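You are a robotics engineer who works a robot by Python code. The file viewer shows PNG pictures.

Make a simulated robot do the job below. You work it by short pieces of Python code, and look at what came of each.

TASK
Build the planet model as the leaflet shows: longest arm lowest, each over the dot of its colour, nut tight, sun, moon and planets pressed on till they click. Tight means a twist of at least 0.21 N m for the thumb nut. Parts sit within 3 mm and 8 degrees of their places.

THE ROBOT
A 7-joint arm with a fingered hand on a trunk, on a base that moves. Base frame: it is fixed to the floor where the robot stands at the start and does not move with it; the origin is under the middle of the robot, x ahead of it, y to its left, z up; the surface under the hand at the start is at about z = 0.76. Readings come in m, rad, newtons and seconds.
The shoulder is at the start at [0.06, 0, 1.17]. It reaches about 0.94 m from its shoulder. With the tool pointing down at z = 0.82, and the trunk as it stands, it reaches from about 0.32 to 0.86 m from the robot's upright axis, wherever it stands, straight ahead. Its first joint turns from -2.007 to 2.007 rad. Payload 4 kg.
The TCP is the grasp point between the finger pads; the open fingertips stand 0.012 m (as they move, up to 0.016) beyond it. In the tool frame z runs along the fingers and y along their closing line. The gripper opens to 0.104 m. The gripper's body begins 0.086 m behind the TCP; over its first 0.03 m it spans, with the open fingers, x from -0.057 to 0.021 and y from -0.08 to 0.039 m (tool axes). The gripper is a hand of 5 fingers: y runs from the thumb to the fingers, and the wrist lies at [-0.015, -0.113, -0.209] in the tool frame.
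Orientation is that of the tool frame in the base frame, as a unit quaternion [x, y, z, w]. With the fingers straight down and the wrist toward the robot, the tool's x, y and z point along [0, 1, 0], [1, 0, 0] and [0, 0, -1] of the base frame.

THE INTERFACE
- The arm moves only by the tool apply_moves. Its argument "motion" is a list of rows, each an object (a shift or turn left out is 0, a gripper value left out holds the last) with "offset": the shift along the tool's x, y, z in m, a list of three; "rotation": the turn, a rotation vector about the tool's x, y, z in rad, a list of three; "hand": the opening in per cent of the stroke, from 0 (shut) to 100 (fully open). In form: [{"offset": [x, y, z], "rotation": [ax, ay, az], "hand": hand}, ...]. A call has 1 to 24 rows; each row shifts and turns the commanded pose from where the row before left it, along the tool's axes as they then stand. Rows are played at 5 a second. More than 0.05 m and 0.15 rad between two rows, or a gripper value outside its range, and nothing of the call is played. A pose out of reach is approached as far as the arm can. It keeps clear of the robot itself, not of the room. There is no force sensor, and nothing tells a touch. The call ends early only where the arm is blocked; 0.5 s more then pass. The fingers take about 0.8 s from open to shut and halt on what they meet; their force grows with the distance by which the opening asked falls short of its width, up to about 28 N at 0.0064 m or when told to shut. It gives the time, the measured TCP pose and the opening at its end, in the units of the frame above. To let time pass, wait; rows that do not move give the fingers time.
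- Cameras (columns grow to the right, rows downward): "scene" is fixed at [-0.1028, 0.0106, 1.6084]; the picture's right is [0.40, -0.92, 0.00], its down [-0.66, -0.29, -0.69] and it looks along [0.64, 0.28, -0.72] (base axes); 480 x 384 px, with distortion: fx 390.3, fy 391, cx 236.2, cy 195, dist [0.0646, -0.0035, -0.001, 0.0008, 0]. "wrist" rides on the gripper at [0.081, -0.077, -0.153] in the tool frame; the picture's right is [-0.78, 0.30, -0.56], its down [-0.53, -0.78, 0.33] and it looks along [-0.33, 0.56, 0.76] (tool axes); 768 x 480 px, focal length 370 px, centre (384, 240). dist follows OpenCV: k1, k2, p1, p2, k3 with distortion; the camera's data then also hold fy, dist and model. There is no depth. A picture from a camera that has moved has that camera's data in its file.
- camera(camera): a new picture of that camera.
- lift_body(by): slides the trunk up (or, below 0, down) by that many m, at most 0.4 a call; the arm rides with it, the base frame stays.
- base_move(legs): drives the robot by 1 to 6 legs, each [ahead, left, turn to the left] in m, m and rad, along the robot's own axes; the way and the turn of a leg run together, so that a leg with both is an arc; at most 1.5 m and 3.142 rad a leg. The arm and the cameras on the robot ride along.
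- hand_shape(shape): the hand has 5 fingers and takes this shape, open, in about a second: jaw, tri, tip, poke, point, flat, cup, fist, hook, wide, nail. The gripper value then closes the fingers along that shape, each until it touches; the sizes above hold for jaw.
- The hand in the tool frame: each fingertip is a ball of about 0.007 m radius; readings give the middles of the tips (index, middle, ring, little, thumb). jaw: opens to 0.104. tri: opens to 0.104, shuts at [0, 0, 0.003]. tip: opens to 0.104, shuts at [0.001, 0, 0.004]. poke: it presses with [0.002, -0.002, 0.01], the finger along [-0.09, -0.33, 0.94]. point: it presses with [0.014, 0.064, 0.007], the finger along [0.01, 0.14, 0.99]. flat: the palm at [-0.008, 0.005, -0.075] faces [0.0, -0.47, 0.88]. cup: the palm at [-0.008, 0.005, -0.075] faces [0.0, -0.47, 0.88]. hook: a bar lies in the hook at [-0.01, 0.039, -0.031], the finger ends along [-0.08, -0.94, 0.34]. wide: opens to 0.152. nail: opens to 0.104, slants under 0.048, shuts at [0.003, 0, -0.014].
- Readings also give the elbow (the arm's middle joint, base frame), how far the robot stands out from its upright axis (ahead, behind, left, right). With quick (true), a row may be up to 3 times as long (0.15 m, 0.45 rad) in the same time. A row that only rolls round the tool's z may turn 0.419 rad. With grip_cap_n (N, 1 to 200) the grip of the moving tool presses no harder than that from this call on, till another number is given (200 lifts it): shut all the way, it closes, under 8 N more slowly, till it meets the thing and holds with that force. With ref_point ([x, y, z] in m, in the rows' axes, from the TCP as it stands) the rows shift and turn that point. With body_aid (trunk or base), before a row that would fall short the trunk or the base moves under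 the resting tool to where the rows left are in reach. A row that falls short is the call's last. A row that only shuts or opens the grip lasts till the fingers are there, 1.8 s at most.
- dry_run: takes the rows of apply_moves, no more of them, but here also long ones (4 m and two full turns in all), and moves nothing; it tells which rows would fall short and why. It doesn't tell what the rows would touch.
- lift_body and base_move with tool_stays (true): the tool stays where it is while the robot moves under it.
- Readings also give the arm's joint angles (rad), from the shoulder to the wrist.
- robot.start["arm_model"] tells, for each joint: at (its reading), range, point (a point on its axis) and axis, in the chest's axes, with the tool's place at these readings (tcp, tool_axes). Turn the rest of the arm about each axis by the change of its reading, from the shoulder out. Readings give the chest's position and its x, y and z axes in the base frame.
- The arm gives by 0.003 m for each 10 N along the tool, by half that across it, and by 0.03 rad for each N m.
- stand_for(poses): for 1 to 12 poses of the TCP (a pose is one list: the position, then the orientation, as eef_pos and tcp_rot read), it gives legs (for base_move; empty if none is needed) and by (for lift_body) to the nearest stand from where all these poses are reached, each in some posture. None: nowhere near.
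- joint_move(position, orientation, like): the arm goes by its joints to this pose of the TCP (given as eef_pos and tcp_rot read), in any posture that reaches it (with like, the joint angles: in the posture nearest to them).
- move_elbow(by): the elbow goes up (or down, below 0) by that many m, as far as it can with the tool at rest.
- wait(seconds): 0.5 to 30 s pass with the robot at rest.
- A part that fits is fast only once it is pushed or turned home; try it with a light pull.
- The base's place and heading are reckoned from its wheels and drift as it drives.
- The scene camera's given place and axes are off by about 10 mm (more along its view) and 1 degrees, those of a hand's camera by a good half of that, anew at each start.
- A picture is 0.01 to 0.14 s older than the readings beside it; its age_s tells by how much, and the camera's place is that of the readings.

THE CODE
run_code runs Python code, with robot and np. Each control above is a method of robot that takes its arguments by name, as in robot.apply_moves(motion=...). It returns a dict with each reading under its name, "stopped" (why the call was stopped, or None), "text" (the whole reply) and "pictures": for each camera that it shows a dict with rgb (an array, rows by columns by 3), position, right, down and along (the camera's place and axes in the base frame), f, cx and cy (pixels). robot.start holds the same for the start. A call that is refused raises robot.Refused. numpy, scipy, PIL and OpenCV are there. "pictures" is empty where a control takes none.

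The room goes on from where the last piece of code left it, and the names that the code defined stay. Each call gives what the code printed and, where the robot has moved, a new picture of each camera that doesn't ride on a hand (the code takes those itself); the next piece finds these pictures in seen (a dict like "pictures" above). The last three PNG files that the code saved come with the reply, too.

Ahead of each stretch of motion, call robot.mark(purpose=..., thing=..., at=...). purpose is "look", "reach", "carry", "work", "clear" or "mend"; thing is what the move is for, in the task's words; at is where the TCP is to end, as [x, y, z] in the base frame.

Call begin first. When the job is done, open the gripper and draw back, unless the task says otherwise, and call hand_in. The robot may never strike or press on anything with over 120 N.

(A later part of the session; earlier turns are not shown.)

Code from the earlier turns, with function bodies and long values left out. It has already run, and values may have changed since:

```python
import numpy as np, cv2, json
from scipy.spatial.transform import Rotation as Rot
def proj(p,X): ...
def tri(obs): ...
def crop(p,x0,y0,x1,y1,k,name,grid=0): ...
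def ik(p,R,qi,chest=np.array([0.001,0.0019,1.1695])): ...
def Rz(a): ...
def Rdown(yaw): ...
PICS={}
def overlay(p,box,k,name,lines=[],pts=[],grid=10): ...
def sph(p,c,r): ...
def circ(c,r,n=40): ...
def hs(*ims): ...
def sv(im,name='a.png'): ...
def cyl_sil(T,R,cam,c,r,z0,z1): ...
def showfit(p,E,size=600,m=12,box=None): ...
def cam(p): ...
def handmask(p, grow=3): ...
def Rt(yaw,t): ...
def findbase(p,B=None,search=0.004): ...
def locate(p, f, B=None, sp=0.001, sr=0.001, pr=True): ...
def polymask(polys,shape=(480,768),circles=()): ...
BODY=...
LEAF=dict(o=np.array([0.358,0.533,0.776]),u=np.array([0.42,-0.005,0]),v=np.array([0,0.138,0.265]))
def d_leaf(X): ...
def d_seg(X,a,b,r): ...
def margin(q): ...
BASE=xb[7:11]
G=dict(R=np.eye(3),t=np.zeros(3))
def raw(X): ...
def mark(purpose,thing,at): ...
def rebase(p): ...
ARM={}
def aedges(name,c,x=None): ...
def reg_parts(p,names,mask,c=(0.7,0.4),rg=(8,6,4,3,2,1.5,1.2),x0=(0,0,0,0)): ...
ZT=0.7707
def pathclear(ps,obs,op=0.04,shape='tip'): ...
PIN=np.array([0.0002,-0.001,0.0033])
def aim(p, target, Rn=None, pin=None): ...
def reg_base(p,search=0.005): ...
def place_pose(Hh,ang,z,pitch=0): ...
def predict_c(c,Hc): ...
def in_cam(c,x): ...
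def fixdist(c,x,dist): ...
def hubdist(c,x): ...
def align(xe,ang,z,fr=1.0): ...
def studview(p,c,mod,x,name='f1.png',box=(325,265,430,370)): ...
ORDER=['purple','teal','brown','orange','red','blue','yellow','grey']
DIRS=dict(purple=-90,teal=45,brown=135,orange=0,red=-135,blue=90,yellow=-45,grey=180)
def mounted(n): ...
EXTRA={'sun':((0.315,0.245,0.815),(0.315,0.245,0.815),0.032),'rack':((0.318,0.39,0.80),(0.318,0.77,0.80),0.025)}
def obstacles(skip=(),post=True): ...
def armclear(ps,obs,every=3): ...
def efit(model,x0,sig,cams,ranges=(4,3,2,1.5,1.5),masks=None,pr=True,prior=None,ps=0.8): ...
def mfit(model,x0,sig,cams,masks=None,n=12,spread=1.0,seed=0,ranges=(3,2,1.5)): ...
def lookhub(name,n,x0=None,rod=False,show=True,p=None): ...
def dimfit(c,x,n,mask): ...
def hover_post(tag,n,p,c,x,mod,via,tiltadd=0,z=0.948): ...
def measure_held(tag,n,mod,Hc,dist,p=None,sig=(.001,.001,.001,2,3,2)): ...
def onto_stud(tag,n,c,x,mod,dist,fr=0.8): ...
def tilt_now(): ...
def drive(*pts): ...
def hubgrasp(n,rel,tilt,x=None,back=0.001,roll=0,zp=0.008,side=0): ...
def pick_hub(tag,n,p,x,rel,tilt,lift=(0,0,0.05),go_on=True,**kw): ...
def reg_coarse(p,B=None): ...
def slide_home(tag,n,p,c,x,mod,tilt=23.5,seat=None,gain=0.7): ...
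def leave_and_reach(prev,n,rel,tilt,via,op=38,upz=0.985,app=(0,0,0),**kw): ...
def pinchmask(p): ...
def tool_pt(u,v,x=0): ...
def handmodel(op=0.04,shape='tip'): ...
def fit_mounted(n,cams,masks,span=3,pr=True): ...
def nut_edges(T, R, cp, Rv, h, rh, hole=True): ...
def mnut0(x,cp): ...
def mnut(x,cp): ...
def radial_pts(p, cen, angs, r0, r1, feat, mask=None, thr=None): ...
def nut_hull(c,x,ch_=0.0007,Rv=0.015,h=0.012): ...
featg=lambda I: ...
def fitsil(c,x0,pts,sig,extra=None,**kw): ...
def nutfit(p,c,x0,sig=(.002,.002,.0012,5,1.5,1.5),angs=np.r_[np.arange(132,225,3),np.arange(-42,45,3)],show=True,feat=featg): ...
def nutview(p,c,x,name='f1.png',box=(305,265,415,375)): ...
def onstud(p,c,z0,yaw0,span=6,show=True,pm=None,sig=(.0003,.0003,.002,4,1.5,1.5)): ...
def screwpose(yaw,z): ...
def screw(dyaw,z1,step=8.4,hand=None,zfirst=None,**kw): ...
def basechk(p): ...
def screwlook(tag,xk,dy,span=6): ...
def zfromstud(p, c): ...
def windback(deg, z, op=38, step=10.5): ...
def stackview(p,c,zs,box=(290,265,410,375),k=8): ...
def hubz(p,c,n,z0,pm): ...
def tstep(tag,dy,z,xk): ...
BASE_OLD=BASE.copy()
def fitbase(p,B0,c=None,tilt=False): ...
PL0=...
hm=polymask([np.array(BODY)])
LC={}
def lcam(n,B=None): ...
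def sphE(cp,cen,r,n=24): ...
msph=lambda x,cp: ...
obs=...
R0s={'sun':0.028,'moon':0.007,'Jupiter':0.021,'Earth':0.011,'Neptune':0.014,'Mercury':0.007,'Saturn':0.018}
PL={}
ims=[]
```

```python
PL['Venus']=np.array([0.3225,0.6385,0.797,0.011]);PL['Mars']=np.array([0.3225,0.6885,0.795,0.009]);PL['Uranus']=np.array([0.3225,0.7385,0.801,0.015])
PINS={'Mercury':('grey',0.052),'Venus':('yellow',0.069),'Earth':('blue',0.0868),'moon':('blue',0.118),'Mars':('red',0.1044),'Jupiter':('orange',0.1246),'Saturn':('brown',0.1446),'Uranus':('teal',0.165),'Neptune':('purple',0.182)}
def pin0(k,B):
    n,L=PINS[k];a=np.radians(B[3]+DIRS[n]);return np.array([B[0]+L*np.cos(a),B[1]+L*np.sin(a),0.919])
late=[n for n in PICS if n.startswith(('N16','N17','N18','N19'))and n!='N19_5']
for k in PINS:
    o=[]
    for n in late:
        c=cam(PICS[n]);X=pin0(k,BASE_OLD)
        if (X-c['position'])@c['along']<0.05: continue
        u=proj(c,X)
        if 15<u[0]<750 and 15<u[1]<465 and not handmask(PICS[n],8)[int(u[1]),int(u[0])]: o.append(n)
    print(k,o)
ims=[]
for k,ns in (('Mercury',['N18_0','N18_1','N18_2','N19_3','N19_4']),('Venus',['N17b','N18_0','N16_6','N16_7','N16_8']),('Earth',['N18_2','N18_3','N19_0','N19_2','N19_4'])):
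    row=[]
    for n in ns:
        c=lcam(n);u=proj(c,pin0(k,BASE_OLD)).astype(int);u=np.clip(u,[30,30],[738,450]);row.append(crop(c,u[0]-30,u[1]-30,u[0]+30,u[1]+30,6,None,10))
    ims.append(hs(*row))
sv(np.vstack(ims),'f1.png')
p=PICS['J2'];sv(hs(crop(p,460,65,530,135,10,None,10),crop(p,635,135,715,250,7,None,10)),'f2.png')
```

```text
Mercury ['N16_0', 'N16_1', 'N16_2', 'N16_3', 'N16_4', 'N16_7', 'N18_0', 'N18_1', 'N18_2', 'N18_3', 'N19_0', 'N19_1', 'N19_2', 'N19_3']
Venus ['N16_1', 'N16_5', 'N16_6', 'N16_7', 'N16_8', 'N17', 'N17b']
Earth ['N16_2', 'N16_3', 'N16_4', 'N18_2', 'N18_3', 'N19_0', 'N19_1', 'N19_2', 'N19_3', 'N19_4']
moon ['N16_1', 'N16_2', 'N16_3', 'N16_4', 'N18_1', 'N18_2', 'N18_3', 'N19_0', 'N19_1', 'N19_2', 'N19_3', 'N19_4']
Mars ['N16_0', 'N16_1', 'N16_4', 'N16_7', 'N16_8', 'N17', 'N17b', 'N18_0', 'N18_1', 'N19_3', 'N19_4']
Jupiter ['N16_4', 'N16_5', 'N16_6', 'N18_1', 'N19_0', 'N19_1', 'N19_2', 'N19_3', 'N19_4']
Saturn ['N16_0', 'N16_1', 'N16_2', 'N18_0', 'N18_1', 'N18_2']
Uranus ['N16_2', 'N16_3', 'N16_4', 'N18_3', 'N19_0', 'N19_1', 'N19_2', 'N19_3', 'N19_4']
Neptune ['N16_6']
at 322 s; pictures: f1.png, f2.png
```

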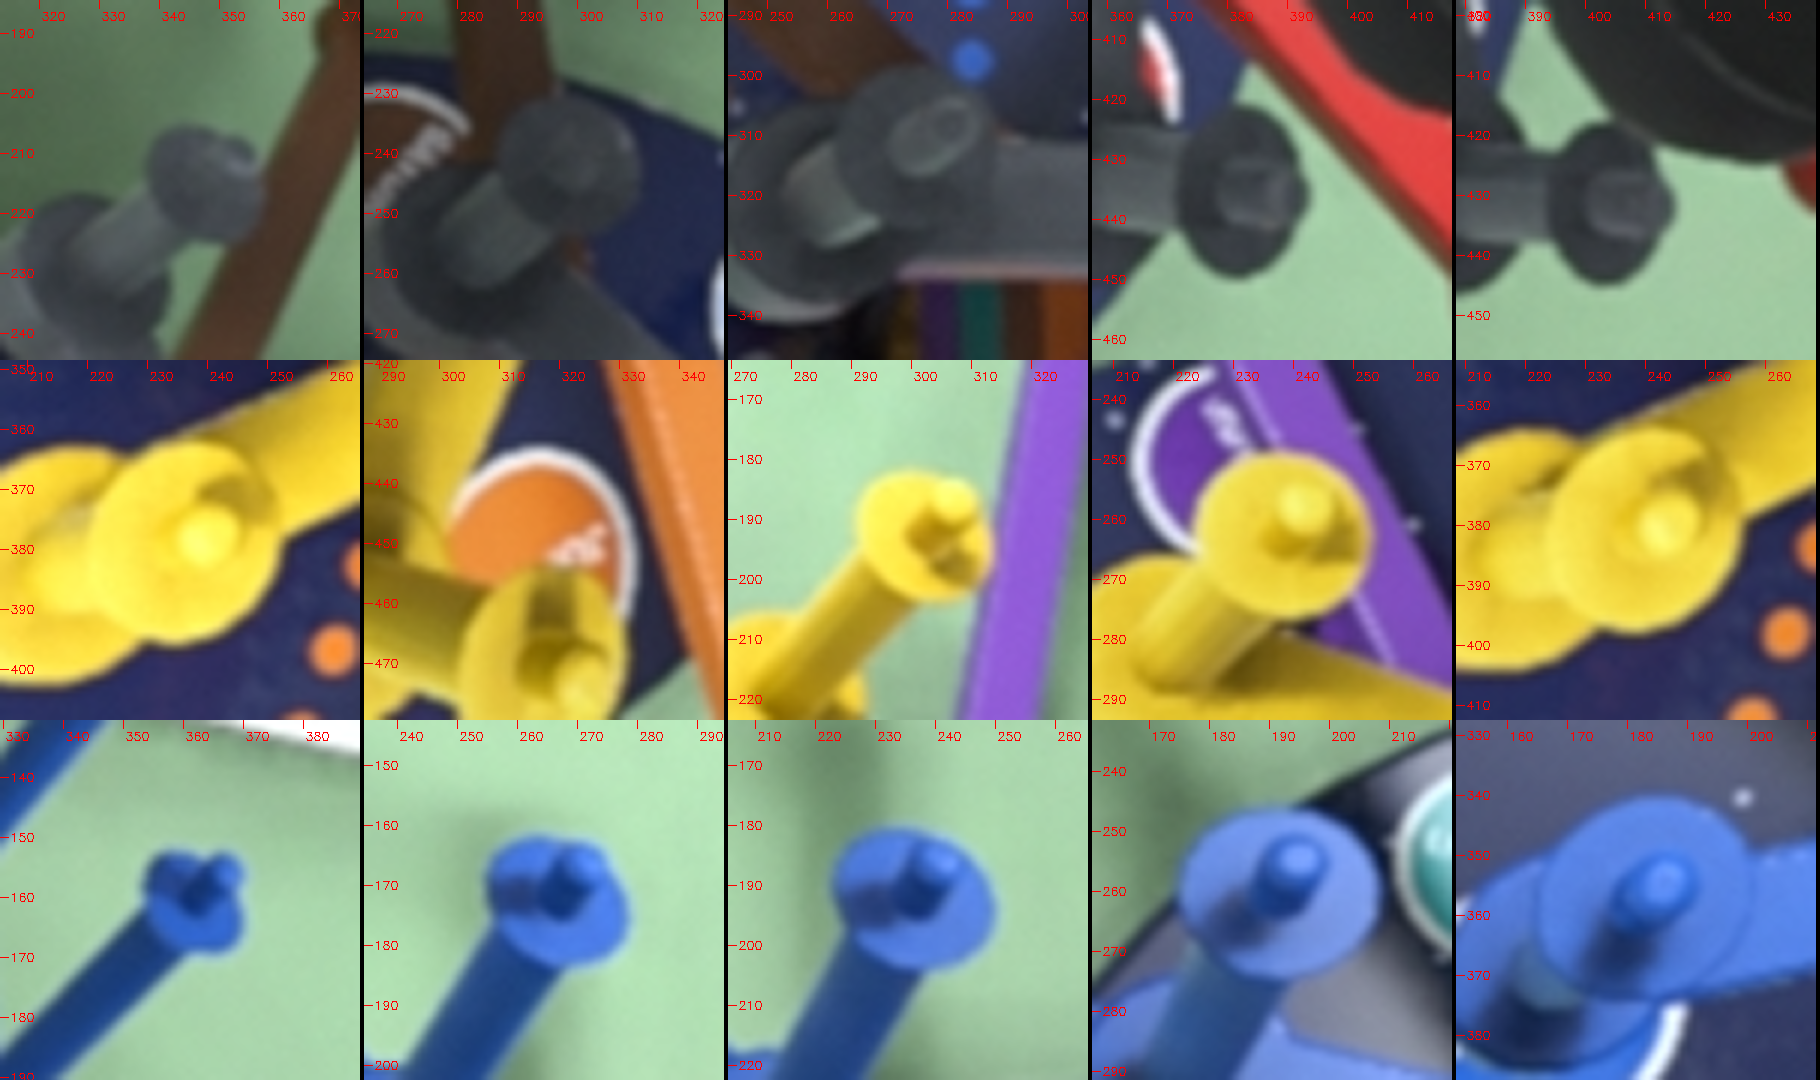

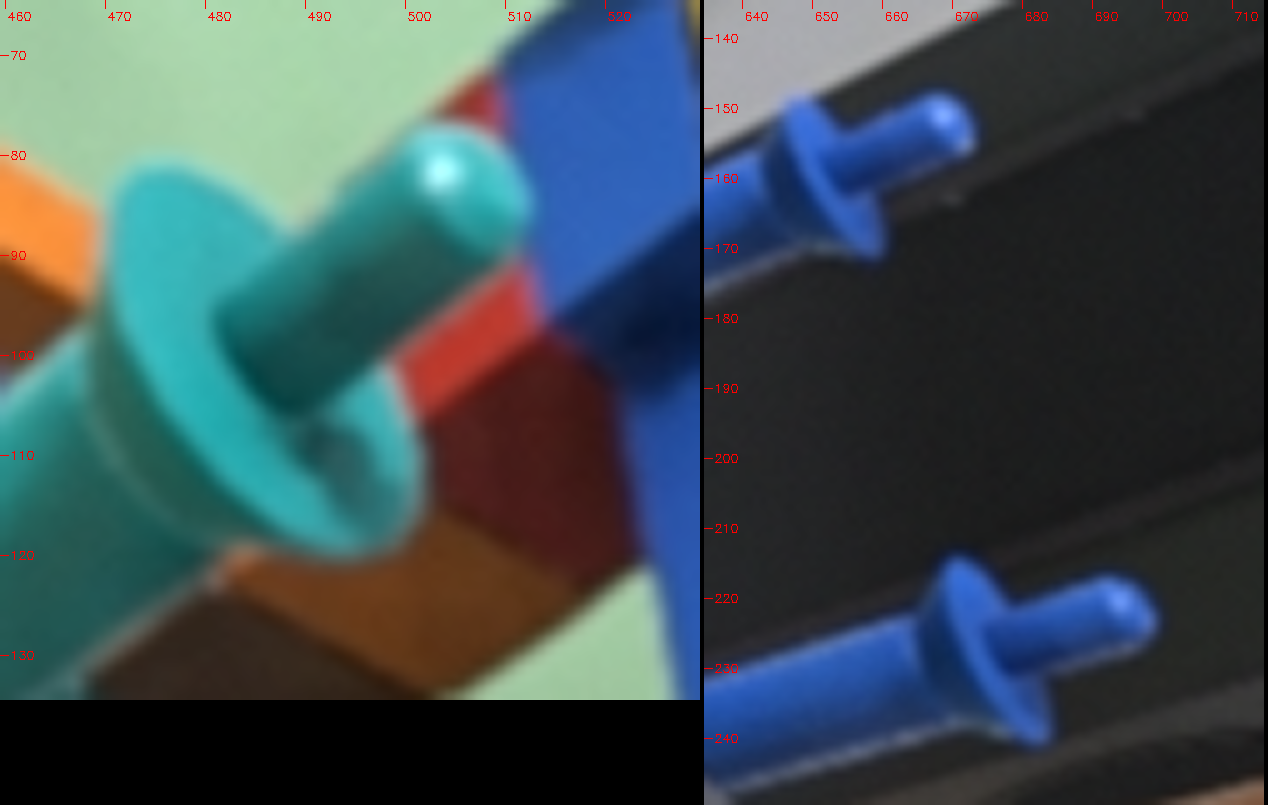

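```python
def ring_edges(cen,r,n=20,R=np.eye(3)):
    C=circ([0,0,0],r*(1+0.65*(1/np.cos(np.pi/n)-1)),n+1)@R.T+cen;return [C[i:i+2] for i in range(n)]
def mflange(x,cp): return ring_edges(x[:3],x[3])
def mpin(x,cp):
    T=np.array(x[:3]);return ring_edges(T,0.00525)+cyl_sil(T,np.eye(3),cp,np.zeros(2),0.002,0.0005,0.005)+cyl_sil(T,np.eye(3),cp,np.zeros(2),0.0029,-0.020,-0.010)
views={'Mercury':['N18_0','N18_1','N19_2','N19_3','N16_0'],'Venus':['N16_5','N16_6','N16_7','N16_8','N17','N17b'],'Earth':['N18_2','N18_3','N19_0','N19_1','N19_2','N19_3','N19_4'],
'moon':['N18_1','N18_2','N18_3','N19_0','N19_1','N19_2','N19_3','N19_4'],'Mars':['N16_7','N16_8','N17','N18_0','N18_1','N19_3','N19_4'],'Jupiter':['N16_5','N16_6','N19_0','N19_1','N19_2','N19_3','N19_4'],
'Saturn':['N16_0','N16_1','N16_2','N18_0','N18_1','N18_2'],'Uranus':['N18_3','N19_0','N19_1','N19_2','N19_3','N19_4']}
REL={};rows=[]
for k,ns in views.items():
    cs=[lcam(n) for n in ns];x0=np.r_[pin0(k,BASE_OLD),0.00525]
    x=mfit(mflange,x0,[.002,.002,.002,.0003],cs,n=8,ranges=(5,3,2,1.5))
    d=Rz(-BASE_OLD[3])@(x[:3]-np.r_[BASE_OLD[:2],0]);REL[k]=d
    print(k,'L',np.hypot(*d[:2]).round(4),'ang off',round((np.degrees(np.arctan2(d[1],d[0]))-DIRS[PINS[k][0]]+180)%360-180,2),'z',d[2].round(4))
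    row=[]
    for c in cs:
        u=np.clip(proj(c,x[:3]).astype(int),[25,25],[743,455]);row.append(overlay(c,(u[0]-25,u[1]-25,u[0]+25,u[1]+25),4,None,mpin(x,c['position']),pts=[x[:3]+[0,0,0.007]],grid=0))
    rows.append(np.pad(hs(*row),((0,0),(0,204*(8-len(row))),(0,0))))
sv(np.vstack(rows),'f1.png')
```

```text
scores [38, 25, 25, 24, 24]
fit [0.4656 0.31   0.9184 0.0056] sd [0.0001 0.0001 0.0001 0.    ] med 0.2 74
Mercury L 0.0521 ang off -3.37 z 0.9184
scores [114, 114, 114, 114, 113]
fit [0.5622 0.2513 0.92   0.0058] sd [0.     0.     0.0001 0.    ] med 0.18 160
Venus L 0.0689 ang off -0.59 z 0.92
scores [118, 117, 117, 117, 117]
fit [0.5234 0.3901 0.9193 0.0056] sd [0.     0.     0.0001 0.    ] med 0.24 165
Earth L 0.0868 ang off -0.31 z 0.9193
scores [173, 172, 54, 46, 45]
fit [0.5258 0.4239 0.9198 0.0056] sd [0.     0.     0.0001 0.    ] med 0.28 233
moon L 0.1206 ang off -0.3 z 0.9198
scores [71, 71, 71, 70, 70]
fit [0.4381 0.2347 0.9198 0.0056] sd [0.     0.     0.0001 0.    ] med 0.21 117
Mars L 0.105 ang off -0.23 z 0.9198
scores [88, 87, 87, 87, 86]
fit [0.6414 0.2952 0.9198 0.0056] sd [0.0001 0.0001 0.0001 0.    ] med 0.17 111
Jupiter L 0.1244 ang off -0.09 z 0.9198
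scores [63, 63, 62, 61, 61]
fit [0.4221 0.4134 0.919  0.0054] sd [0.     0.0002 0.0002 0.    ] med 0.24 105
Saturn L 0.1453 ang off -0.32 z 0.919
scores [96, 96, 96, 96, 95]
fit [0.6402 0.4125 0.92   0.0056] sd [0.0002 0.     0.0002 0.    ] med 0.25 125
Uranus L 0.1643 ang off 0.3 z 0.92
at 322 s; pictures: f1.png
```

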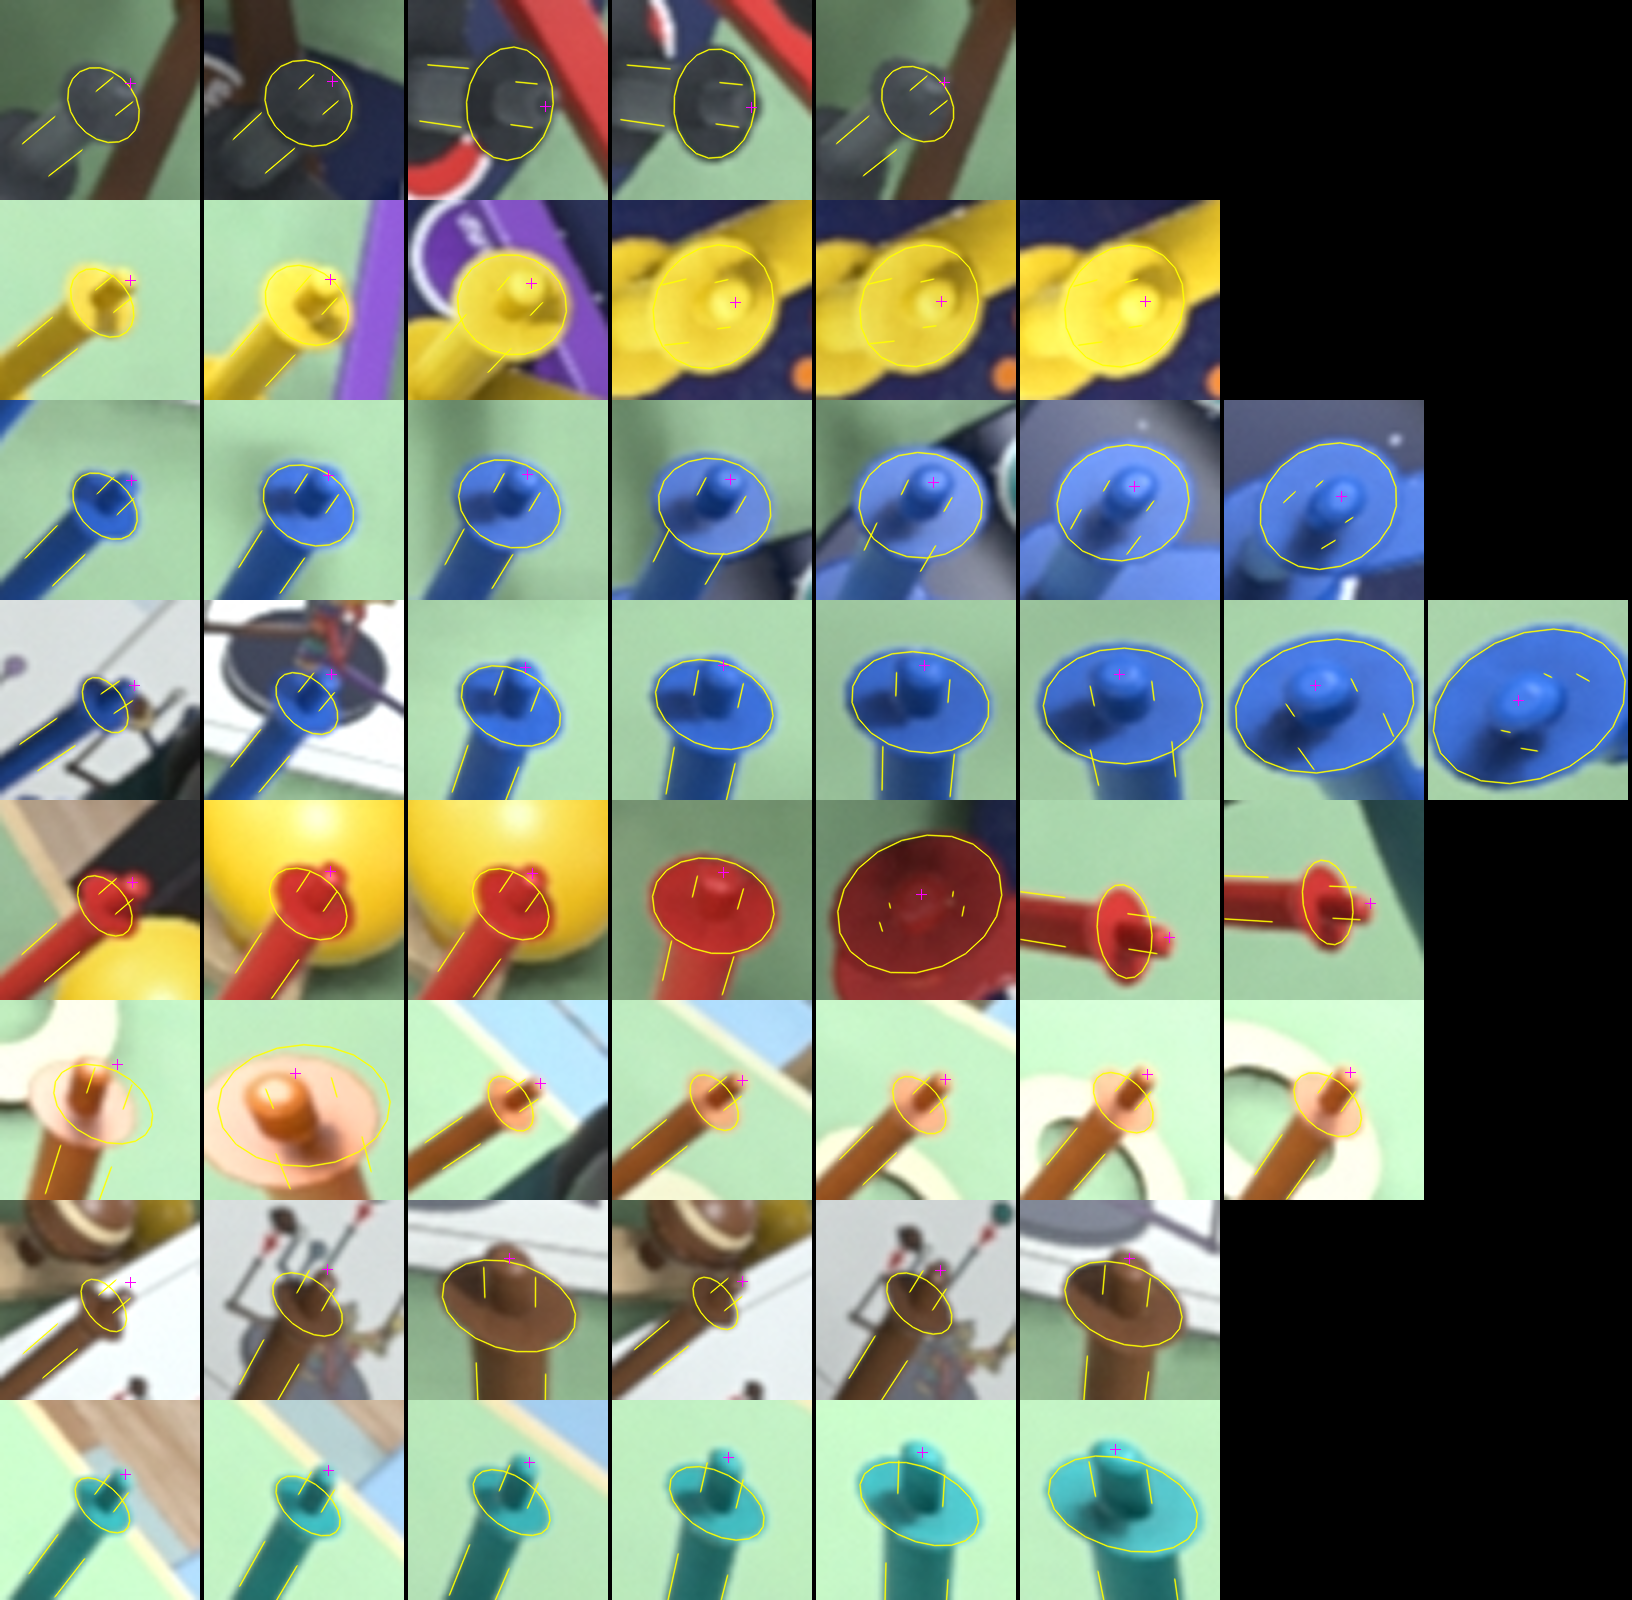

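```python
print(EXTRA)
S=PICS['S20']
ss=[n for n,p in PICS.items() if 'dist' in p];print(ss)
E=[sph(S,PL[k][:3],PL[k][3]) for k in PL]
sv(hs(overlay(PICS['S'],(20,170,140,270),8,None,E),crop(PICS[ss[0]],20,170,140,270,8,None,10)),'f1.png')
ims=[]
for n in ('L1','D6','D1'):
    c=cam(PICS[n]);u=proj(c,PL['Venus'][:3]).astype(int);print(n,u);u=np.clip(u,[90,70],[678,410])
    ims.append(overlay(c,(u[0]-90,u[1]-70,u[0]+90,u[1]+70),4,None,[sph(c,PL[k][:3],PL[k][3]) for k in PL if (PL[k][:3]-c['position'])@c['along']>0.05]))
sv(hs(*ims),'f2.png')
```

```text
{'sun': ((0.315, 0.245, 0.815), (0.315, 0.245, 0.815), 0.032), 'rack': ((0.318, 0.39, 0.8), (0.318, 0.77, 0.8), 0.025), 'strut': (array([0.6947, 0.7043, 0.7737]), array([0.6947, 0.6524, 0.9668]), 0.003)}
['S1', 'S0', 'SA', 'SB', 'SC1', 'S', 'S20']
L1 [202 428]
D6 [331  28]
D1 [494 127]
at 322 s; pictures: f1.png
```

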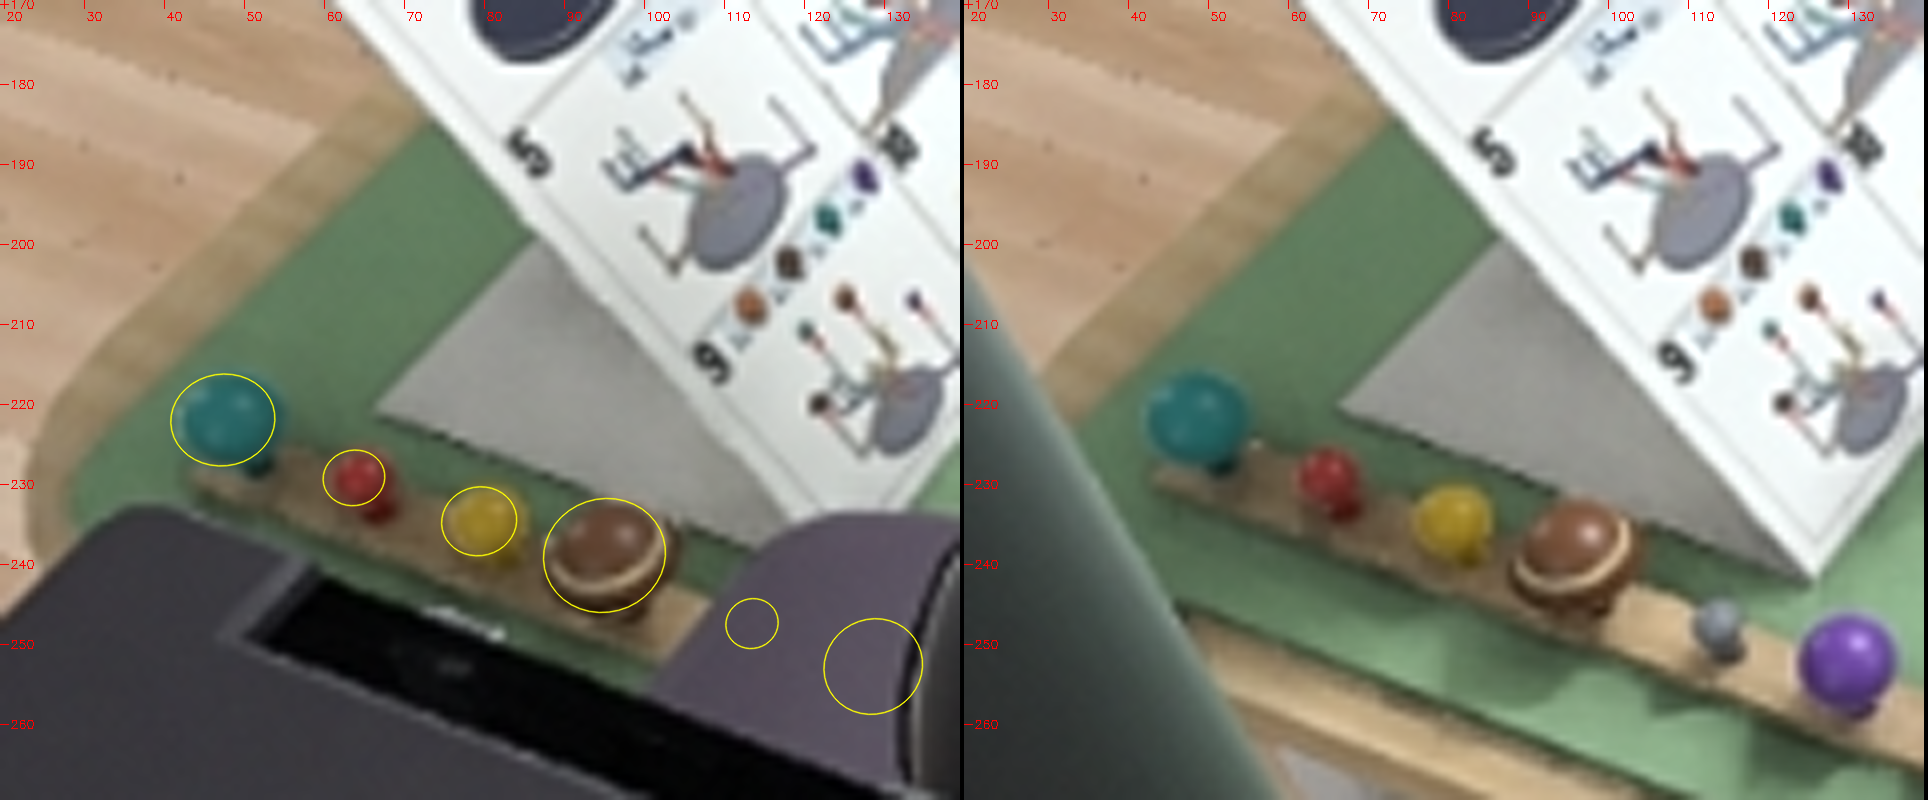

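```python
print(LEAF)
PL['Mercury'][:3]=[0.3225,0.5385,0.7938]
REL['Neptune']=np.array([0,-0.182,0.9198])
for k in REL: REL[k][2]=0.9198
STEM=0.009
ONRACK=set(PL);PLACED={}
def pinpos(k):
    if k=='sun': return np.r_[BASE[:2],0.915]
    return np.r_[BASE[:2],0]+Rz(BASE[3])@REL[k]
def obs2(skip=()):
    o={'leaf':None}
    for k in ONRACK:
        if k not in skip: o[k]=(PL[k][:3],PL[k][:3]+1e-6,PL[k][3]+(0.003 if k=='Saturn' else 0))
    o['strip']=(np.array([0.3225,0.37,0.765]),np.array([0.3225,0.755,0.765]),0.013)
    o['brace']=(np.array([0.44,0.7043,0.7737]),np.array([0.44,0.6524,0.9668]),0.004)
    o['post']=(np.r_[BASE[:2],0.8],np.r_[BASE[:2],0.905],0.017);o['stud']=(np.r_[BASE[:2],0.9],np.r_[BASE[:2],0.93],0.004)
    for k in PINS:
        X=pinpos(k);zb=ARM[PINS[k][0]]['x'][2]+0.003
        o[k+'_bar']=(np.r_[BASE[:2],zb],np.r_[X[:2],zb],0.005)
        if k not in skip: o[k+'_rod']=(np.r_[X[:2],zb],X+[0,0,0.002],0.0055)
    for k,X in PLACED.items():
        if k not in skip: o[k+'_on']=(X,X+1e-6,PL[k][3]+(0.003 if k=='Saturn' else 0))
    return o
def clear2(p,R,obs,op,shape='tip',top=2):
    H=handmodel(op,shape);out=[]
    for k,P in H.items():
        X=P[:,:3]@R.T+p;out.append((round(float((X[:,2]-P[:,3]).min()-ZT)*1e3),k,'table'))
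        for n,o in obs.items():
            d=(d_leaf(X) if o is None else d_seg(X,*o))-P[:,3];out.append((round(float(d.min())*1e3),k,n))
    return sorted(out)[:top]
order=['moon','Mercury','Venus','Earth','Mars','Jupiter','Saturn','Uranus','Neptune','sun']
import time
t0=time.time()
for k in order[:5]:
    ob={n:o for n,o in obs2(skip=[k]).items() if '_' not in n and n not in('strip','post','stud')};print(k)
    for tilt in (0,-15,-30,-40):
        row=[]
        for yaw in range(-30,181,15):
            R=Rt(yaw,tilt);p=PL[k][:3]-R@PIN;op=2*PL[k][3]+0.010
            row.append(min(clear2(p,R,ob,op,top=1)[0][0],clear2(p+[0,0,0.012],R,ob,op,top=1)[0][0]))
        print('  ',tilt,row)
    ONRACK.discard(k)
ONRACK=set(PL);print(list(range(-30,181,15)),time.time()-t0)
```

```text
{'o': array([0.358 , 0.5365, 0.7755]), 'u': array([ 0.42 , -0.002,  0.   ]), 'v': array([0.   , 0.146, 0.258])}
moon
   0 [-6, 1, 3, 2, 9, 14, 9, 4, 3, 4, 3, 2, 2, 4, 5]
   -15 [11, 14, 14, 14, 14, 8, 1, 0, 4, 4, 5, 9, 14, 14, 14]
   -30 [4, 12, 14, 14, 7, -1, -6, -3, 5, 1, -3, -2, 4, 12, 14]
   -40 [-5, 4, 13, 8, -1, -8, -10, -4, 7, 0, -7, -10, -7, -1, 0]
Mercury
   0 [13, 8, 2, -2, -7, -2, -3, -8, -9, -5, -2, -3, -3, 1, -1]
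   -15 [8, 6, -1, -9, -4, 0, -7, -11, -8, -3, 4, 6, 5, 9, 6]
   -30 [-3, -6, -12, -9, -2, -7, -13, -12, -7, -1, -1, 3, 9, 9, 6]
   -40 [-10, -12, -12, -5, -4, -13, -17, -13, -6, -2, -5, -2, 4, 9, 6]
Venus
   0 [-2, -3, -3, -3, -3, -2, -3, -11, -21, -30, -38, -42, -41, -42, -54]
   -15 [-2, -3, -3, -3, 0, 5, 3, -2, -6, -6, -8, -18, -27, -36, -42]
   -30 [-1, 4, 13, 18, 15, 9, 4, -1, -5, -9, -9, -5, -4, -16, -27]
   -40 [9, 16, 18, 18, 15, 8, 3, 0, -5, -10, -13, -9, -3, -8, -18]
Earth
   0 [6, 7, 6, 7, 10, 6, -1, -7, -8, -6, 0, 8, 15, 19, 19]
   -15 [16, 19, 19, 19, 13, 7, 2, -4, -8, -9, -6, 1, 9, 17, 19]
   -30 [-2, 19, 19, 19, 13, 5, -1, -4, -7, -12, -12, -6, 2, 10, 19]
   -40 [5, 15, 19, 19, 9, 1, -5, -5, -7, -14, -16, -11, -5, 3, 13]
Mars
   0 [16, 9, 5, 12, 14, 11, 3, -9, -23, -37, -41, -42, -54, -54, -29]
   -15 [16, 16, 16, 16, 16, 8, 0, -3, -2, -1, -17, -33, -42, -42, -54]
   -30 [9, 16, 16, 16, 10, 2, -5, -6, -2, 5, 11, -4, -24, -42, -41]
   -40 [3, 11, 16, 15, 5, -3, -8, -7, -1, 6, 10, 12, -10, -33, -41]
[-30, -15, 0, 15, 30, 45, 60, 75, 90, 105, 120, 135, 150, 165, 180] 3.9947564601898193
at 322 s; pictures: none, as the robot has not moved
```

```python
def Rg3(yaw,tilt,roll=0):
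    Rd=Rdown(yaw);return Rot.from_rotvec(Rd[:,0]*np.radians(-roll)).as_matrix()@Rt(yaw,tilt)
print(Rg3(0,0,20)@np.array([0,0,-1.]))
best={}
for k in order:
    ob={n:o for n,o in obs2(skip=[k]).items() if n in PL or n in('leaf','brace','Saturn_rod','Mars_rod','Mercury_rod')};res=[]
    for roll in (0,12,22):
      for tilt in (0,-12,-22,-32):
        for yaw in range(-75,61,15):
            R=Rg3(yaw,tilt,roll);p=PL[k][:3]-R@PIN;op=2*PL[k][3]+0.010
            a=min(clear2(p,R,ob,op,top=1)[0],clear2(p+[0,0,0.012],R,ob,op,top=1)[0]);res.append((a,yaw,tilt,roll))
    print(k)
    for roll in (0,12,22):
        print('  ',sorted([a for a in res if a[3]==roll],key=lambda a:-min(a[0][0],14)+0.05*abs(a[1])+0.1*abs(a[2]+20))[:3])
    ONRACK.discard(k)
ONRACK=set(PL)
```

```text
[-0.342   0.      0.9397]
moon
   [((14, 'index', 'table'), 0, -22, 0), ((14, 'index', 'table'), 0, -12, 0), ((14, 'index', 'table'), -15, -22, 0)]
   [((10, 'thumb', 'table'), 0, -22, 12), ((10, 'thumb', 'table'), 0, -12, 12), ((10, 'thumb', 'table'), -15, -22, 12)]
   [((7, 'thumb', 'table'), 0, -22, 22), ((7, 'thumb', 'table'), 0, -12, 22), ((7, 'thumb', 'table'), -15, -22, 22)]
Mercury
   [((13, 'index', 'leaf'), -30, 0, 0), ((10, 'thumb', 'Saturn'), -30, -12, 0), ((8, 'index', 'leaf'), -15, 0, 0)]
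   [((10, 'index', 'leaf'), -15, -12, 12), ((11, 'thumb', 'table'), -30, 0, 12), ((10, 'index', 'leaf'), -15, 0, 12)]
   [((8, 'index', 'leaf'), 0, -12, 22), ((8, 'thumb', 'table'), -15, -22, 22), ((8, 'thumb', 'table'), -15, -12, 22)]
Venus
   [((16, 'body', 'leaf'), 0, -32, 0), ((18, 'thumb', 'table'), 15, -32, 0), ((15, 'thumb', 'Saturn'), 30, -32, 0)]
   [((13, 'thumb', 'table'), -15, -22, 12), ((13, 'thumb', 'table'), 0, -32, 12), ((13, 'thumb', 'table'), -15, -12, 12)]
   [((10, 'thumb', 'table'), 0, -22, 22), ((10, 'thumb', 'table'), -15, -22, 22), ((10, 'thumb', 'table'), 15, -22, 22)]
Earth
   [((19, 'index', 'table'), 0, -22, 0), ((17, 'curl', 'Jupiter'), 0, -12, 0), ((19, 'index', 'table'), -15, -22, 0)]
   [((14, 'thumb', 'table'), 0, -22, 12), ((14, 'thumb', 'table'), 0, -12, 12), ((14, 'thumb', 'table'), -15, -22, 12)]
   [((10, 'thumb', 'table'), 0, -22, 22), ((10, 'thumb', 'table'), 0, -12, 22), ((10, 'thumb', 'table'), -15, -22, 22)]
Mars
   [((16, 'thumb', 'table'), 0, -22, 0), ((16, 'thumb', 'table'), 0, -12, 0), ((16, 'thumb', 'table'), -15, -22, 0)]
   [((12, 'thumb', 'table'), 0, -22, 12), ((12, 'thumb', 'table'), 0, -12, 12), ((12, 'thumb', 'table'), -15, -22, 12)]
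   [((8, 'thumb', 'table'), 0, -22, 22), ((8, 'thumb', 'table'), 0, -12, 22), ((8, 'thumb', 'table'), -15, -22, 22)]
Jupiter
   [((29, 'index', 'table'), 0, -22, 0), ((29, 'index', 'table'), 0, -12, 0), ((29, 'index', 'table'), -15, -22, 0)]
   [((22, 'thumb', 'table'), 0, -22, 12), ((22, 'thumb', 'table'), 0, -12, 12), ((22, 'thumb', 'table'), -15, -22, 12)]
   [((17, 'thumb', 'table'), 0, -22, 22), ((17, 'thumb', 'table'), 0, -12, 22), ((17, 'thumb', 'table'), -15, -22, 22)]
Saturn
   [((4, 'index', 'leaf'), -60, 0, 0), ((-3, 'body', 'leaf'), 0, -22, 0), ((1, 'curl', 'leaf'), 60, -32, 0)]
   [((13, 'body', 'leaf'), -75, 0, 12), ((6, 'index', 'leaf'), -60, 0, 12), ((1, 'curl', 'leaf'), 0, -32, 12)]
   [((10, 'curl', 'leaf'), 30, -32, 22), ((13, 'body', 'leaf'), -75, 0, 22), ((9, 'curl', 'leaf'), 15, -32, 22)]
Uranus
   [((22, 'thumb', 'table'), 0, -22, 0), ((22, 'thumb', 'table'), 0, -12, 0), ((22, 'thumb', 'table'), -15, -22, 0)]
   [((17, 'thumb', 'table'), 0, -22, 12), ((17, 'thumb', 'table'), 0, -12, 12), ((17, 'thumb', 'table'), -15, -22, 12)]
   [((12, 'thumb', 'table'), 0, -22, 22), ((12, 'thumb', 'table'), 0, -12, 22), ((12, 'thumb', 'table'), -15, -22, 22)]
Neptune
   [((21, 'index', 'table'), 0, -22, 0), ((21, 'index', 'table'), 0, -12, 0), ((21, 'index', 'table'), -15, -22, 0)]
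   [((15, 'thumb', 'table'), 0, -22, 12), ((15, 'thumb', 'table'), 0, -12, 12), ((15, 'thumb', 'table'), -15, -22, 12)]
   [((11, 'thumb', 'table'), 0, -22, 22), ((11, 'thumb', 'table'), 0, -12, 22), ((11, 'thumb', 'table'), -15, -22, 22)]
sun
   [((35, 'index', 'Mars_rod'), 0, -22, 0), ((32, 'index', 'Mars_rod'), 0, -12, 0), ((28, 'index', 'Mars_rod'), -15, -22, 0)]
   [((29, 'thumb', 'table'), 0, -22, 12), ((29, 'thumb', 'table'), 0, -12, 12), ((29, 'thumb', 'table'), -15, -22, 12)]
   [((22, 'thumb', 'table'), 0, -22, 22), ((22, 'thumb', 'table'), 0, -12, 22), ((22, 'thumb', 'table'), -15, -22, 22)]
at 322 s; pictures: none, as the robot has not moved
```

```python
GR={'moon':(0,-20,0),'Mercury':(-25,-8,6),'Venus':(10,-32,5),'Earth':(0,-20,0),'Mars':(0,-22,0),'Jupiter':(0,-20,0),'Saturn':(70,-40,0),'Uranus':(0,-22,0),'Neptune':(0,-20,0),'sun':(0,-20,0)}
for X,Y,dz in ((-0.08,0.42,0),(-0.12,0.42,0),(-0.08,0.42,0.08),(-0.08,0.34,0.0)):
    ch=np.array([X,Y+0.004,1.17+dz]);print(X,Y,dz);q=np.array([0,0.8,0,2.0,0,-0.5,0])
    for k in order:
        R=Rg3(*GR[k]);qa,e=ik(PL[k][:3]-R@PIN,R,q,ch);qb,e2=ik(pinpos(k)+[0,0,0.02],R,qa,ch)
        print('  ',k,qa.round(1),round(margin(qa),2),round(e,3),'|',qb.round(1),round(margin(qb),2),round(e2,3))
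def floorgrid(n):
    p=PICS[n];c=p if 'dist' in p else cam(p);L=[]
    for X0,X1,Y0,Y1 in ((-0.12-0.276,-0.12+0.276,0.42-0.276,0.42+0.276),):
        P=np.array([[X0,Y0,0],[X1,Y0,0],[X1,Y1,0],[X0,Y1,0],[X0,Y0,0]]);P=np.vstack([np.linspace(P[i],P[i+1],20) for i in range(4)]);P=P[(P-c['position'])@c['along']>0.1];L.append(P)
    return overlay(c,(0,0,768,480),1,None,L,grid=0)
sv(np.vstack([hs(floorgrid('N4'),floorgrid('N17')),hs(floorgrid('N16_7'),floorgrid('N14_0'))]),'f1.png')
```

```text
-0.08 0.42 0
   moon [-0.1  1.1 -0.2  2.3  0.1 -0.9 -0.2] 0.37 0.0 | [-0.1  0.7  0.1  1.8  1.4 -0.4 -1.6] 0.85 0.0
   Mercury [-0.4  1.1  0.2  2.1  1.2 -1.  -0.3] 0.54 0.0 | [ 0.   0.6 -0.1  2.1  0.9 -0.4 -0.6] 0.59 0.0
   Venus [-0.7  1.2  0.3  1.9  1.3 -1.2 -0.9] 0.74 0.0 | [ 0.4  0.8  0.1  1.8  0.4 -0.4 -1.1] 0.85 0.0
   Earth [-0.4  1.  -0.1  2.3  0.6 -0.8 -0.3] 0.38 0.0 | [-0.5  0.8 -0.5  1.8  0.5 -0.  -0.4] 0.82 0.0
   Mars [-0.5  1.2  0.5  1.8  1.4 -1.1 -1. ] 0.87 0.0 | [ 0.6  0.6  0.3  2.1  0.6 -0.4 -1.2] 0.54 0.0
   Jupiter [-0.3  1.  -0.2  2.3  0.4 -0.8 -0.2] 0.33 0.0 | [-0.1  1.  -0.3  1.4  0.2  0.1 -0.4] 1.27 0.0
   Saturn [-0.7  1.2 -0.1  2.3 -0.  -1.2 -0.8] 0.36 0.0 | [-0.3  0.8 -0.6  2.3 -0.9 -1.  -0.4] 0.39 0.0
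   Uranus [-0.6  1.2  0.6  1.6  1.5 -1.2 -1.1] 0.79 0.0 | [ 0.3  1.   0.5  1.4  1.6 -0.7 -2.1] 0.9 0.0
   Neptune [-0.6  1.  -0.1  2.2  0.8 -0.7 -0.4] 0.43 0.0 | [ 0.7  0.8  0.2  1.7  0.1 -0.1 -0.9] 0.92 0.0
   sun [ 0.2  1.  -0.3  2.3 -0.2 -0.8 -0.2] 0.4 0.0 | [-0.1  0.8 -0.4  1.9 -0.  -0.1 -0.1] 0.78 0.0
-0.12 0.42 0
   moon [-0.1  1.1 -0.2  2.2  0.2 -0.8 -0.2] 0.47 0.0 | [-0.6  0.9 -0.6  1.7  0.2  0.1 -0. ] 0.99 0.0
   Mercury [-0.4  1.1  0.2  2.   1.2 -0.9 -0.4] 0.63 0.0 | [-0.   0.7 -0.1  1.9  1.1 -0.3 -0.8] 0.72 0.0
   Venus [-0.6  1.2  0.3  1.8  1.3 -1.1 -1. ] 0.82 0.0 | [ 0.3  0.9  0.1  1.7  0.6 -0.3 -1.3] 0.99 0.0
   Earth [-0.5  1.  -0.2  2.2  0.6 -0.7 -0.3] 0.49 0.0 | [-0.   0.8  0.   1.7  1.5 -0.3 -1.7] 0.96 0.0
   Mars [-0.5  1.2  0.5  1.7  1.4 -1.1 -1.1] 0.92 0.0 | [ 0.5  0.7  0.3  2.   0.7 -0.3 -1.3] 0.67 0.0
   Jupiter [-0.3  1.  -0.2  2.2  0.4 -0.7 -0.2] 0.44 0.0 | [-0.1  1.1 -0.4  1.2  0.2  0.2 -0.4] 1.16 0.0
   Saturn [-0.6  1.1 -0.1  2.2 -0.1 -1.1 -0.8] 0.45 0.0 | [-0.3  0.8 -0.5  2.1 -1.  -1.  -0.4] 0.51 0.0
   Uranus [-0.5  1.3  0.6  1.6  1.4 -1.2 -1.2] 0.82 0.0 | [ 0.3  1.1  0.6  1.2  1.6 -0.7 -2.3] 0.74 0.0
   Neptune [-0.6  1.  -0.2  2.1  0.8 -0.6 -0.4] 0.53 0.0 | [ 0.6  0.8  0.1  1.6  0.3 -0.  -0.9] 1.05 0.0
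   sun [ 0.2  1.  -0.3  2.2 -0.1 -0.7 -0.2] 0.5 0.0 | [-0.1  0.8 -0.4  1.7 -0.  -0.1 -0.1] 0.93 0.0
-0.08 0.42 0.08
   moon [-0.1  1.4 -0.2  2.1  0.2 -1.  -0.2] 0.54 0.0 | [-0.5  1.  -0.5  1.8  0.4 -0.1 -0.2] 0.89 0.0
   Mercury [-0.4  1.3  0.2  2.   1.1 -1.  -0.2] 0.7 0.0 | [ 0.1  0.9 -0.1  2.   0.6 -0.5 -0.4] 0.64 0.0
   Venus [-0.7  1.4  0.3  1.8  1.2 -1.2 -0.9] 0.83 0.0 | [ 0.3  1.   0.1  1.7  0.3 -0.5 -1. ] 0.91 0.0
   Earth [-0.4  1.3 -0.1  2.1  0.6 -0.9 -0.2] 0.55 0.0 | [-0.4  1.  -0.4  1.8  0.5 -0.2 -0.4] 0.86 0.0
   Mars [-0.6  1.4  0.4  1.6  1.3 -1.1 -0.9] 0.9 0.0 | [ 0.6  0.9  0.2  2.1  0.3 -0.5 -1. ] 0.6 0.0
   Jupiter [-0.3  1.3 -0.1  2.2  0.4 -0.9 -0.2] 0.5 0.0 | [-0.   1.1 -0.3  1.3  0.2  0.  -0.4] 1.3 0.0
   Saturn [-0.7  1.4 -0.1  2.1  0.  -1.3 -0.8] 0.55 0.0 | [-0.4  1.1 -0.6  2.2 -0.7 -1.3 -0.5] 0.47 0.0
   Uranus [-0.6  1.4  0.5  1.5  1.4 -1.2 -1. ] 0.82 0.0 | [ 0.2  1.2  0.4  1.3  1.4 -0.6 -1.9] 1.11 0.0
   Neptune [-0.5  1.3 -0.   2.1  0.8 -0.9 -0.3] 0.59 0.0 | [ 0.7  1.   0.1  1.7 -0.1 -0.2 -0.6] 0.96 0.0
   sun [ 0.2  1.3 -0.3  2.1 -0.1 -0.9 -0.2] 0.55 0.0 | [-0.1  1.  -0.3  1.8  0.1 -0.3 -0.2] 0.83 0.0
-0.08 0.34 0.0
   moon [-0.3  1.1 -0.2  2.3  0.4 -0.8 -0.2] 0.37 0.0 | [-0.1  0.8  0.3  1.7  1.5 -0.6 -1.6] 0.91 0.0
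   Mercury [-0.5  1.1  0.4  2.   1.4 -1.1 -0.4] 0.7 0.0 | [ 0.   0.6  0.1  2.1  1.2 -0.6 -0.9] 0.59 0.0
   Venus [-0.7  1.3  0.5  1.7  1.4 -1.3 -1.1] 0.73 0.0 | [ 0.2  0.8  0.2  1.8  0.7 -0.5 -1.3] 0.81 0.0
   Earth [-0.6  1.  -0.   2.2  1.  -0.8 -0.5] 0.48 0.0 | [-0.2  0.7  0.1  1.8  1.5 -0.4 -1.6] 0.86 0.0
   Mars [-0.6  1.3  0.6  1.5  1.5 -1.3 -1.1] 0.74 0.0 | [ 0.4  0.6  0.3  2.2  0.8 -0.5 -1.2] 0.48 0.0
   Jupiter [-0.5  1.  -0.1  2.3  0.7 -0.7 -0.3] 0.39 0.0 | [-0.3  1.  -0.6  1.4  0.5  0.2 -0.4] 1.24 0.0
   Saturn [-0.9  1.1 -0.1  2.2  0.2 -1.  -0.8] 0.48 0.0 | [-0.4  0.7 -0.4  2.3 -0.7 -0.8 -0.5] 0.37 0.0
   Uranus [-0.7  1.4  0.7  1.4  1.5 -1.3 -1.2] 0.66 0.0 | [ 0.2  1.1  0.6  1.3  1.5 -0.8 -2. ] 0.96 0.0
   Neptune [-0.6  1.   0.2  2.1  1.2 -0.8 -0.7] 0.56 0.0 | [ 0.5  0.7  0.1  1.9  0.4 -0.2 -1. ] 0.78 0.0
   sun [-0.1  1.  -0.2  2.3  0.1 -0.8 -0.2] 0.33 0.0 | [-0.5  0.8 -0.5  1.9  0.3 -0.1 -0.2] 0.76 0.0
at 322 s; pictures: f1.png
```

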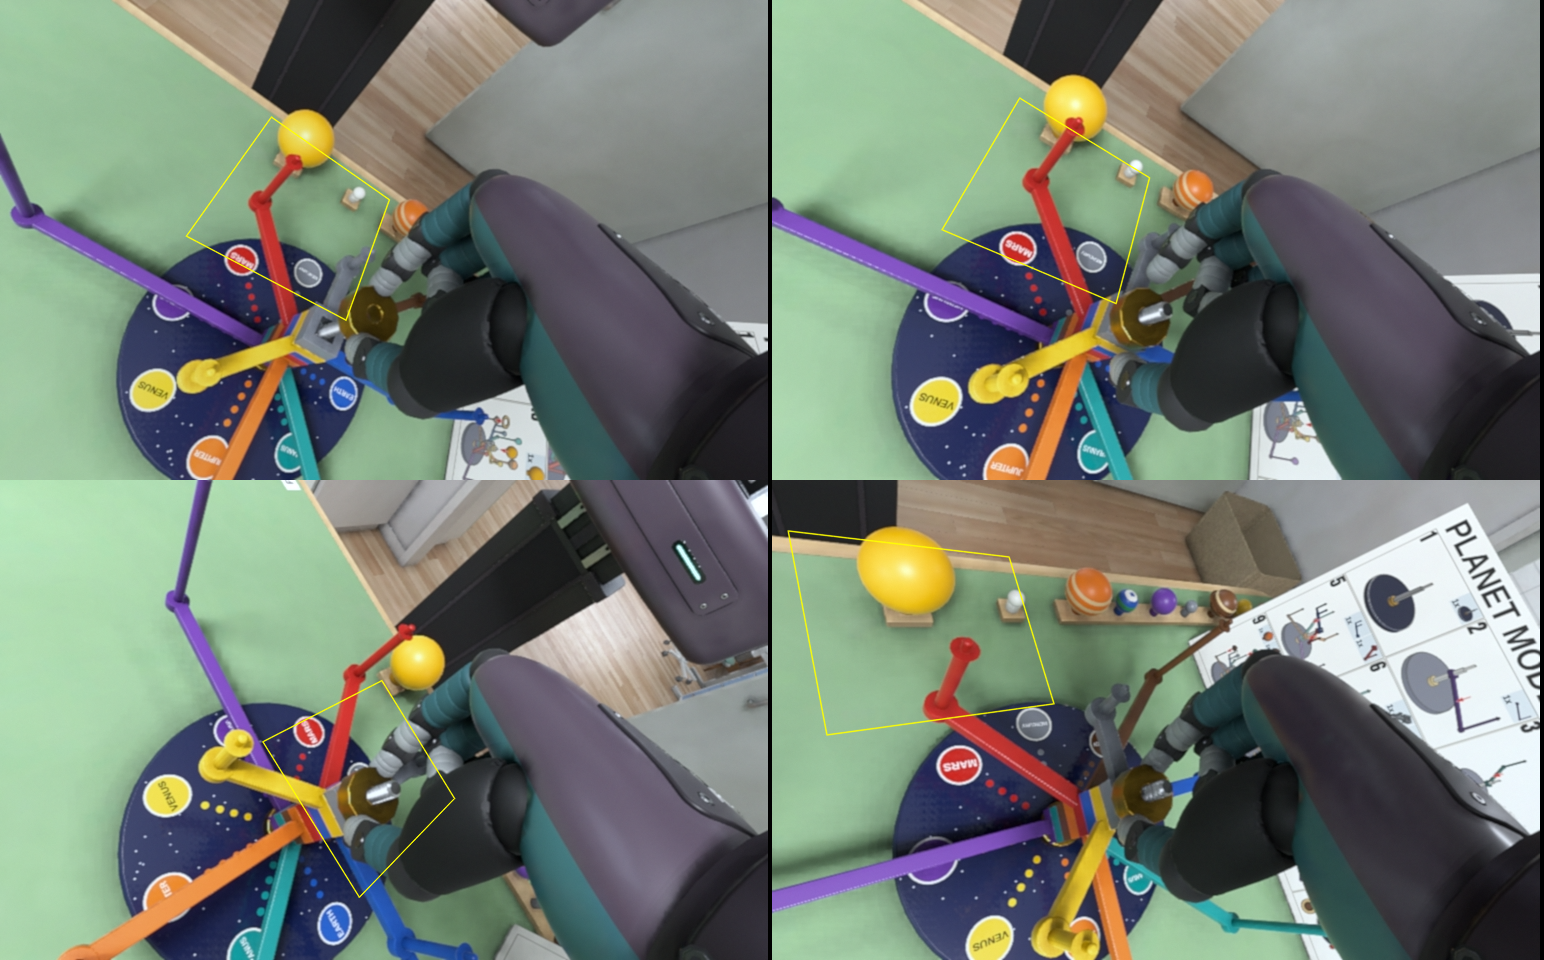

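```python
for v in (0.0,0.000049,0.000051,0.000149,0.000151):
    print(v,robot.dry_run(motion=[{'offset':[0,0,-v]}]*24)['text'].split('\n')[1][55:140])
print(robot.stand_for(poses=[list(map(float,np.r_[raw(PL[k][:3]-Rg3(*GR[k])@PIN),Rot.from_matrix(G['R'].T@Rg3(*GR[k])).as_quat()])) for k in order]))
```

```text
0.0 [[0.52, 0.305, 0.911], [0.509, 0.3, 0.96], [0.494, 0.294, 0.969], [0.485, 0.287, 0.97
4.9e-05 [[0.52, 0.305, 0.911], [0.509, 0.3, 0.96], [0.494, 0.294, 0.969], [0.485, 0.287, 0.97
5.1e-05 [[0.52, 0.305, 0.914], [0.509, 0.3, 0.963], [0.494, 0.294, 0.972], [0.485, 0.287, 0.9
0.000149 [[0.52, 0.305, 0.914], [0.509, 0.3, 0.963], [0.494, 0.294, 0.972], [0.485, 0.287, 0.9
0.000151 [[0.52, 0.305, 0.916], [0.509, 0.3, 0.965], [0.494, 0.294, 0.974], [0.485, 0.287, 0.9
{'stopped': None, 'text': 'legs: [[-0.15, 0.15, 0.0]]\nby: 0.0', 'legs': [[-0.15, 0.15, 0.0]], 'by': 0.0, 'pictures': {}}
at 322 s; pictures: scene
```

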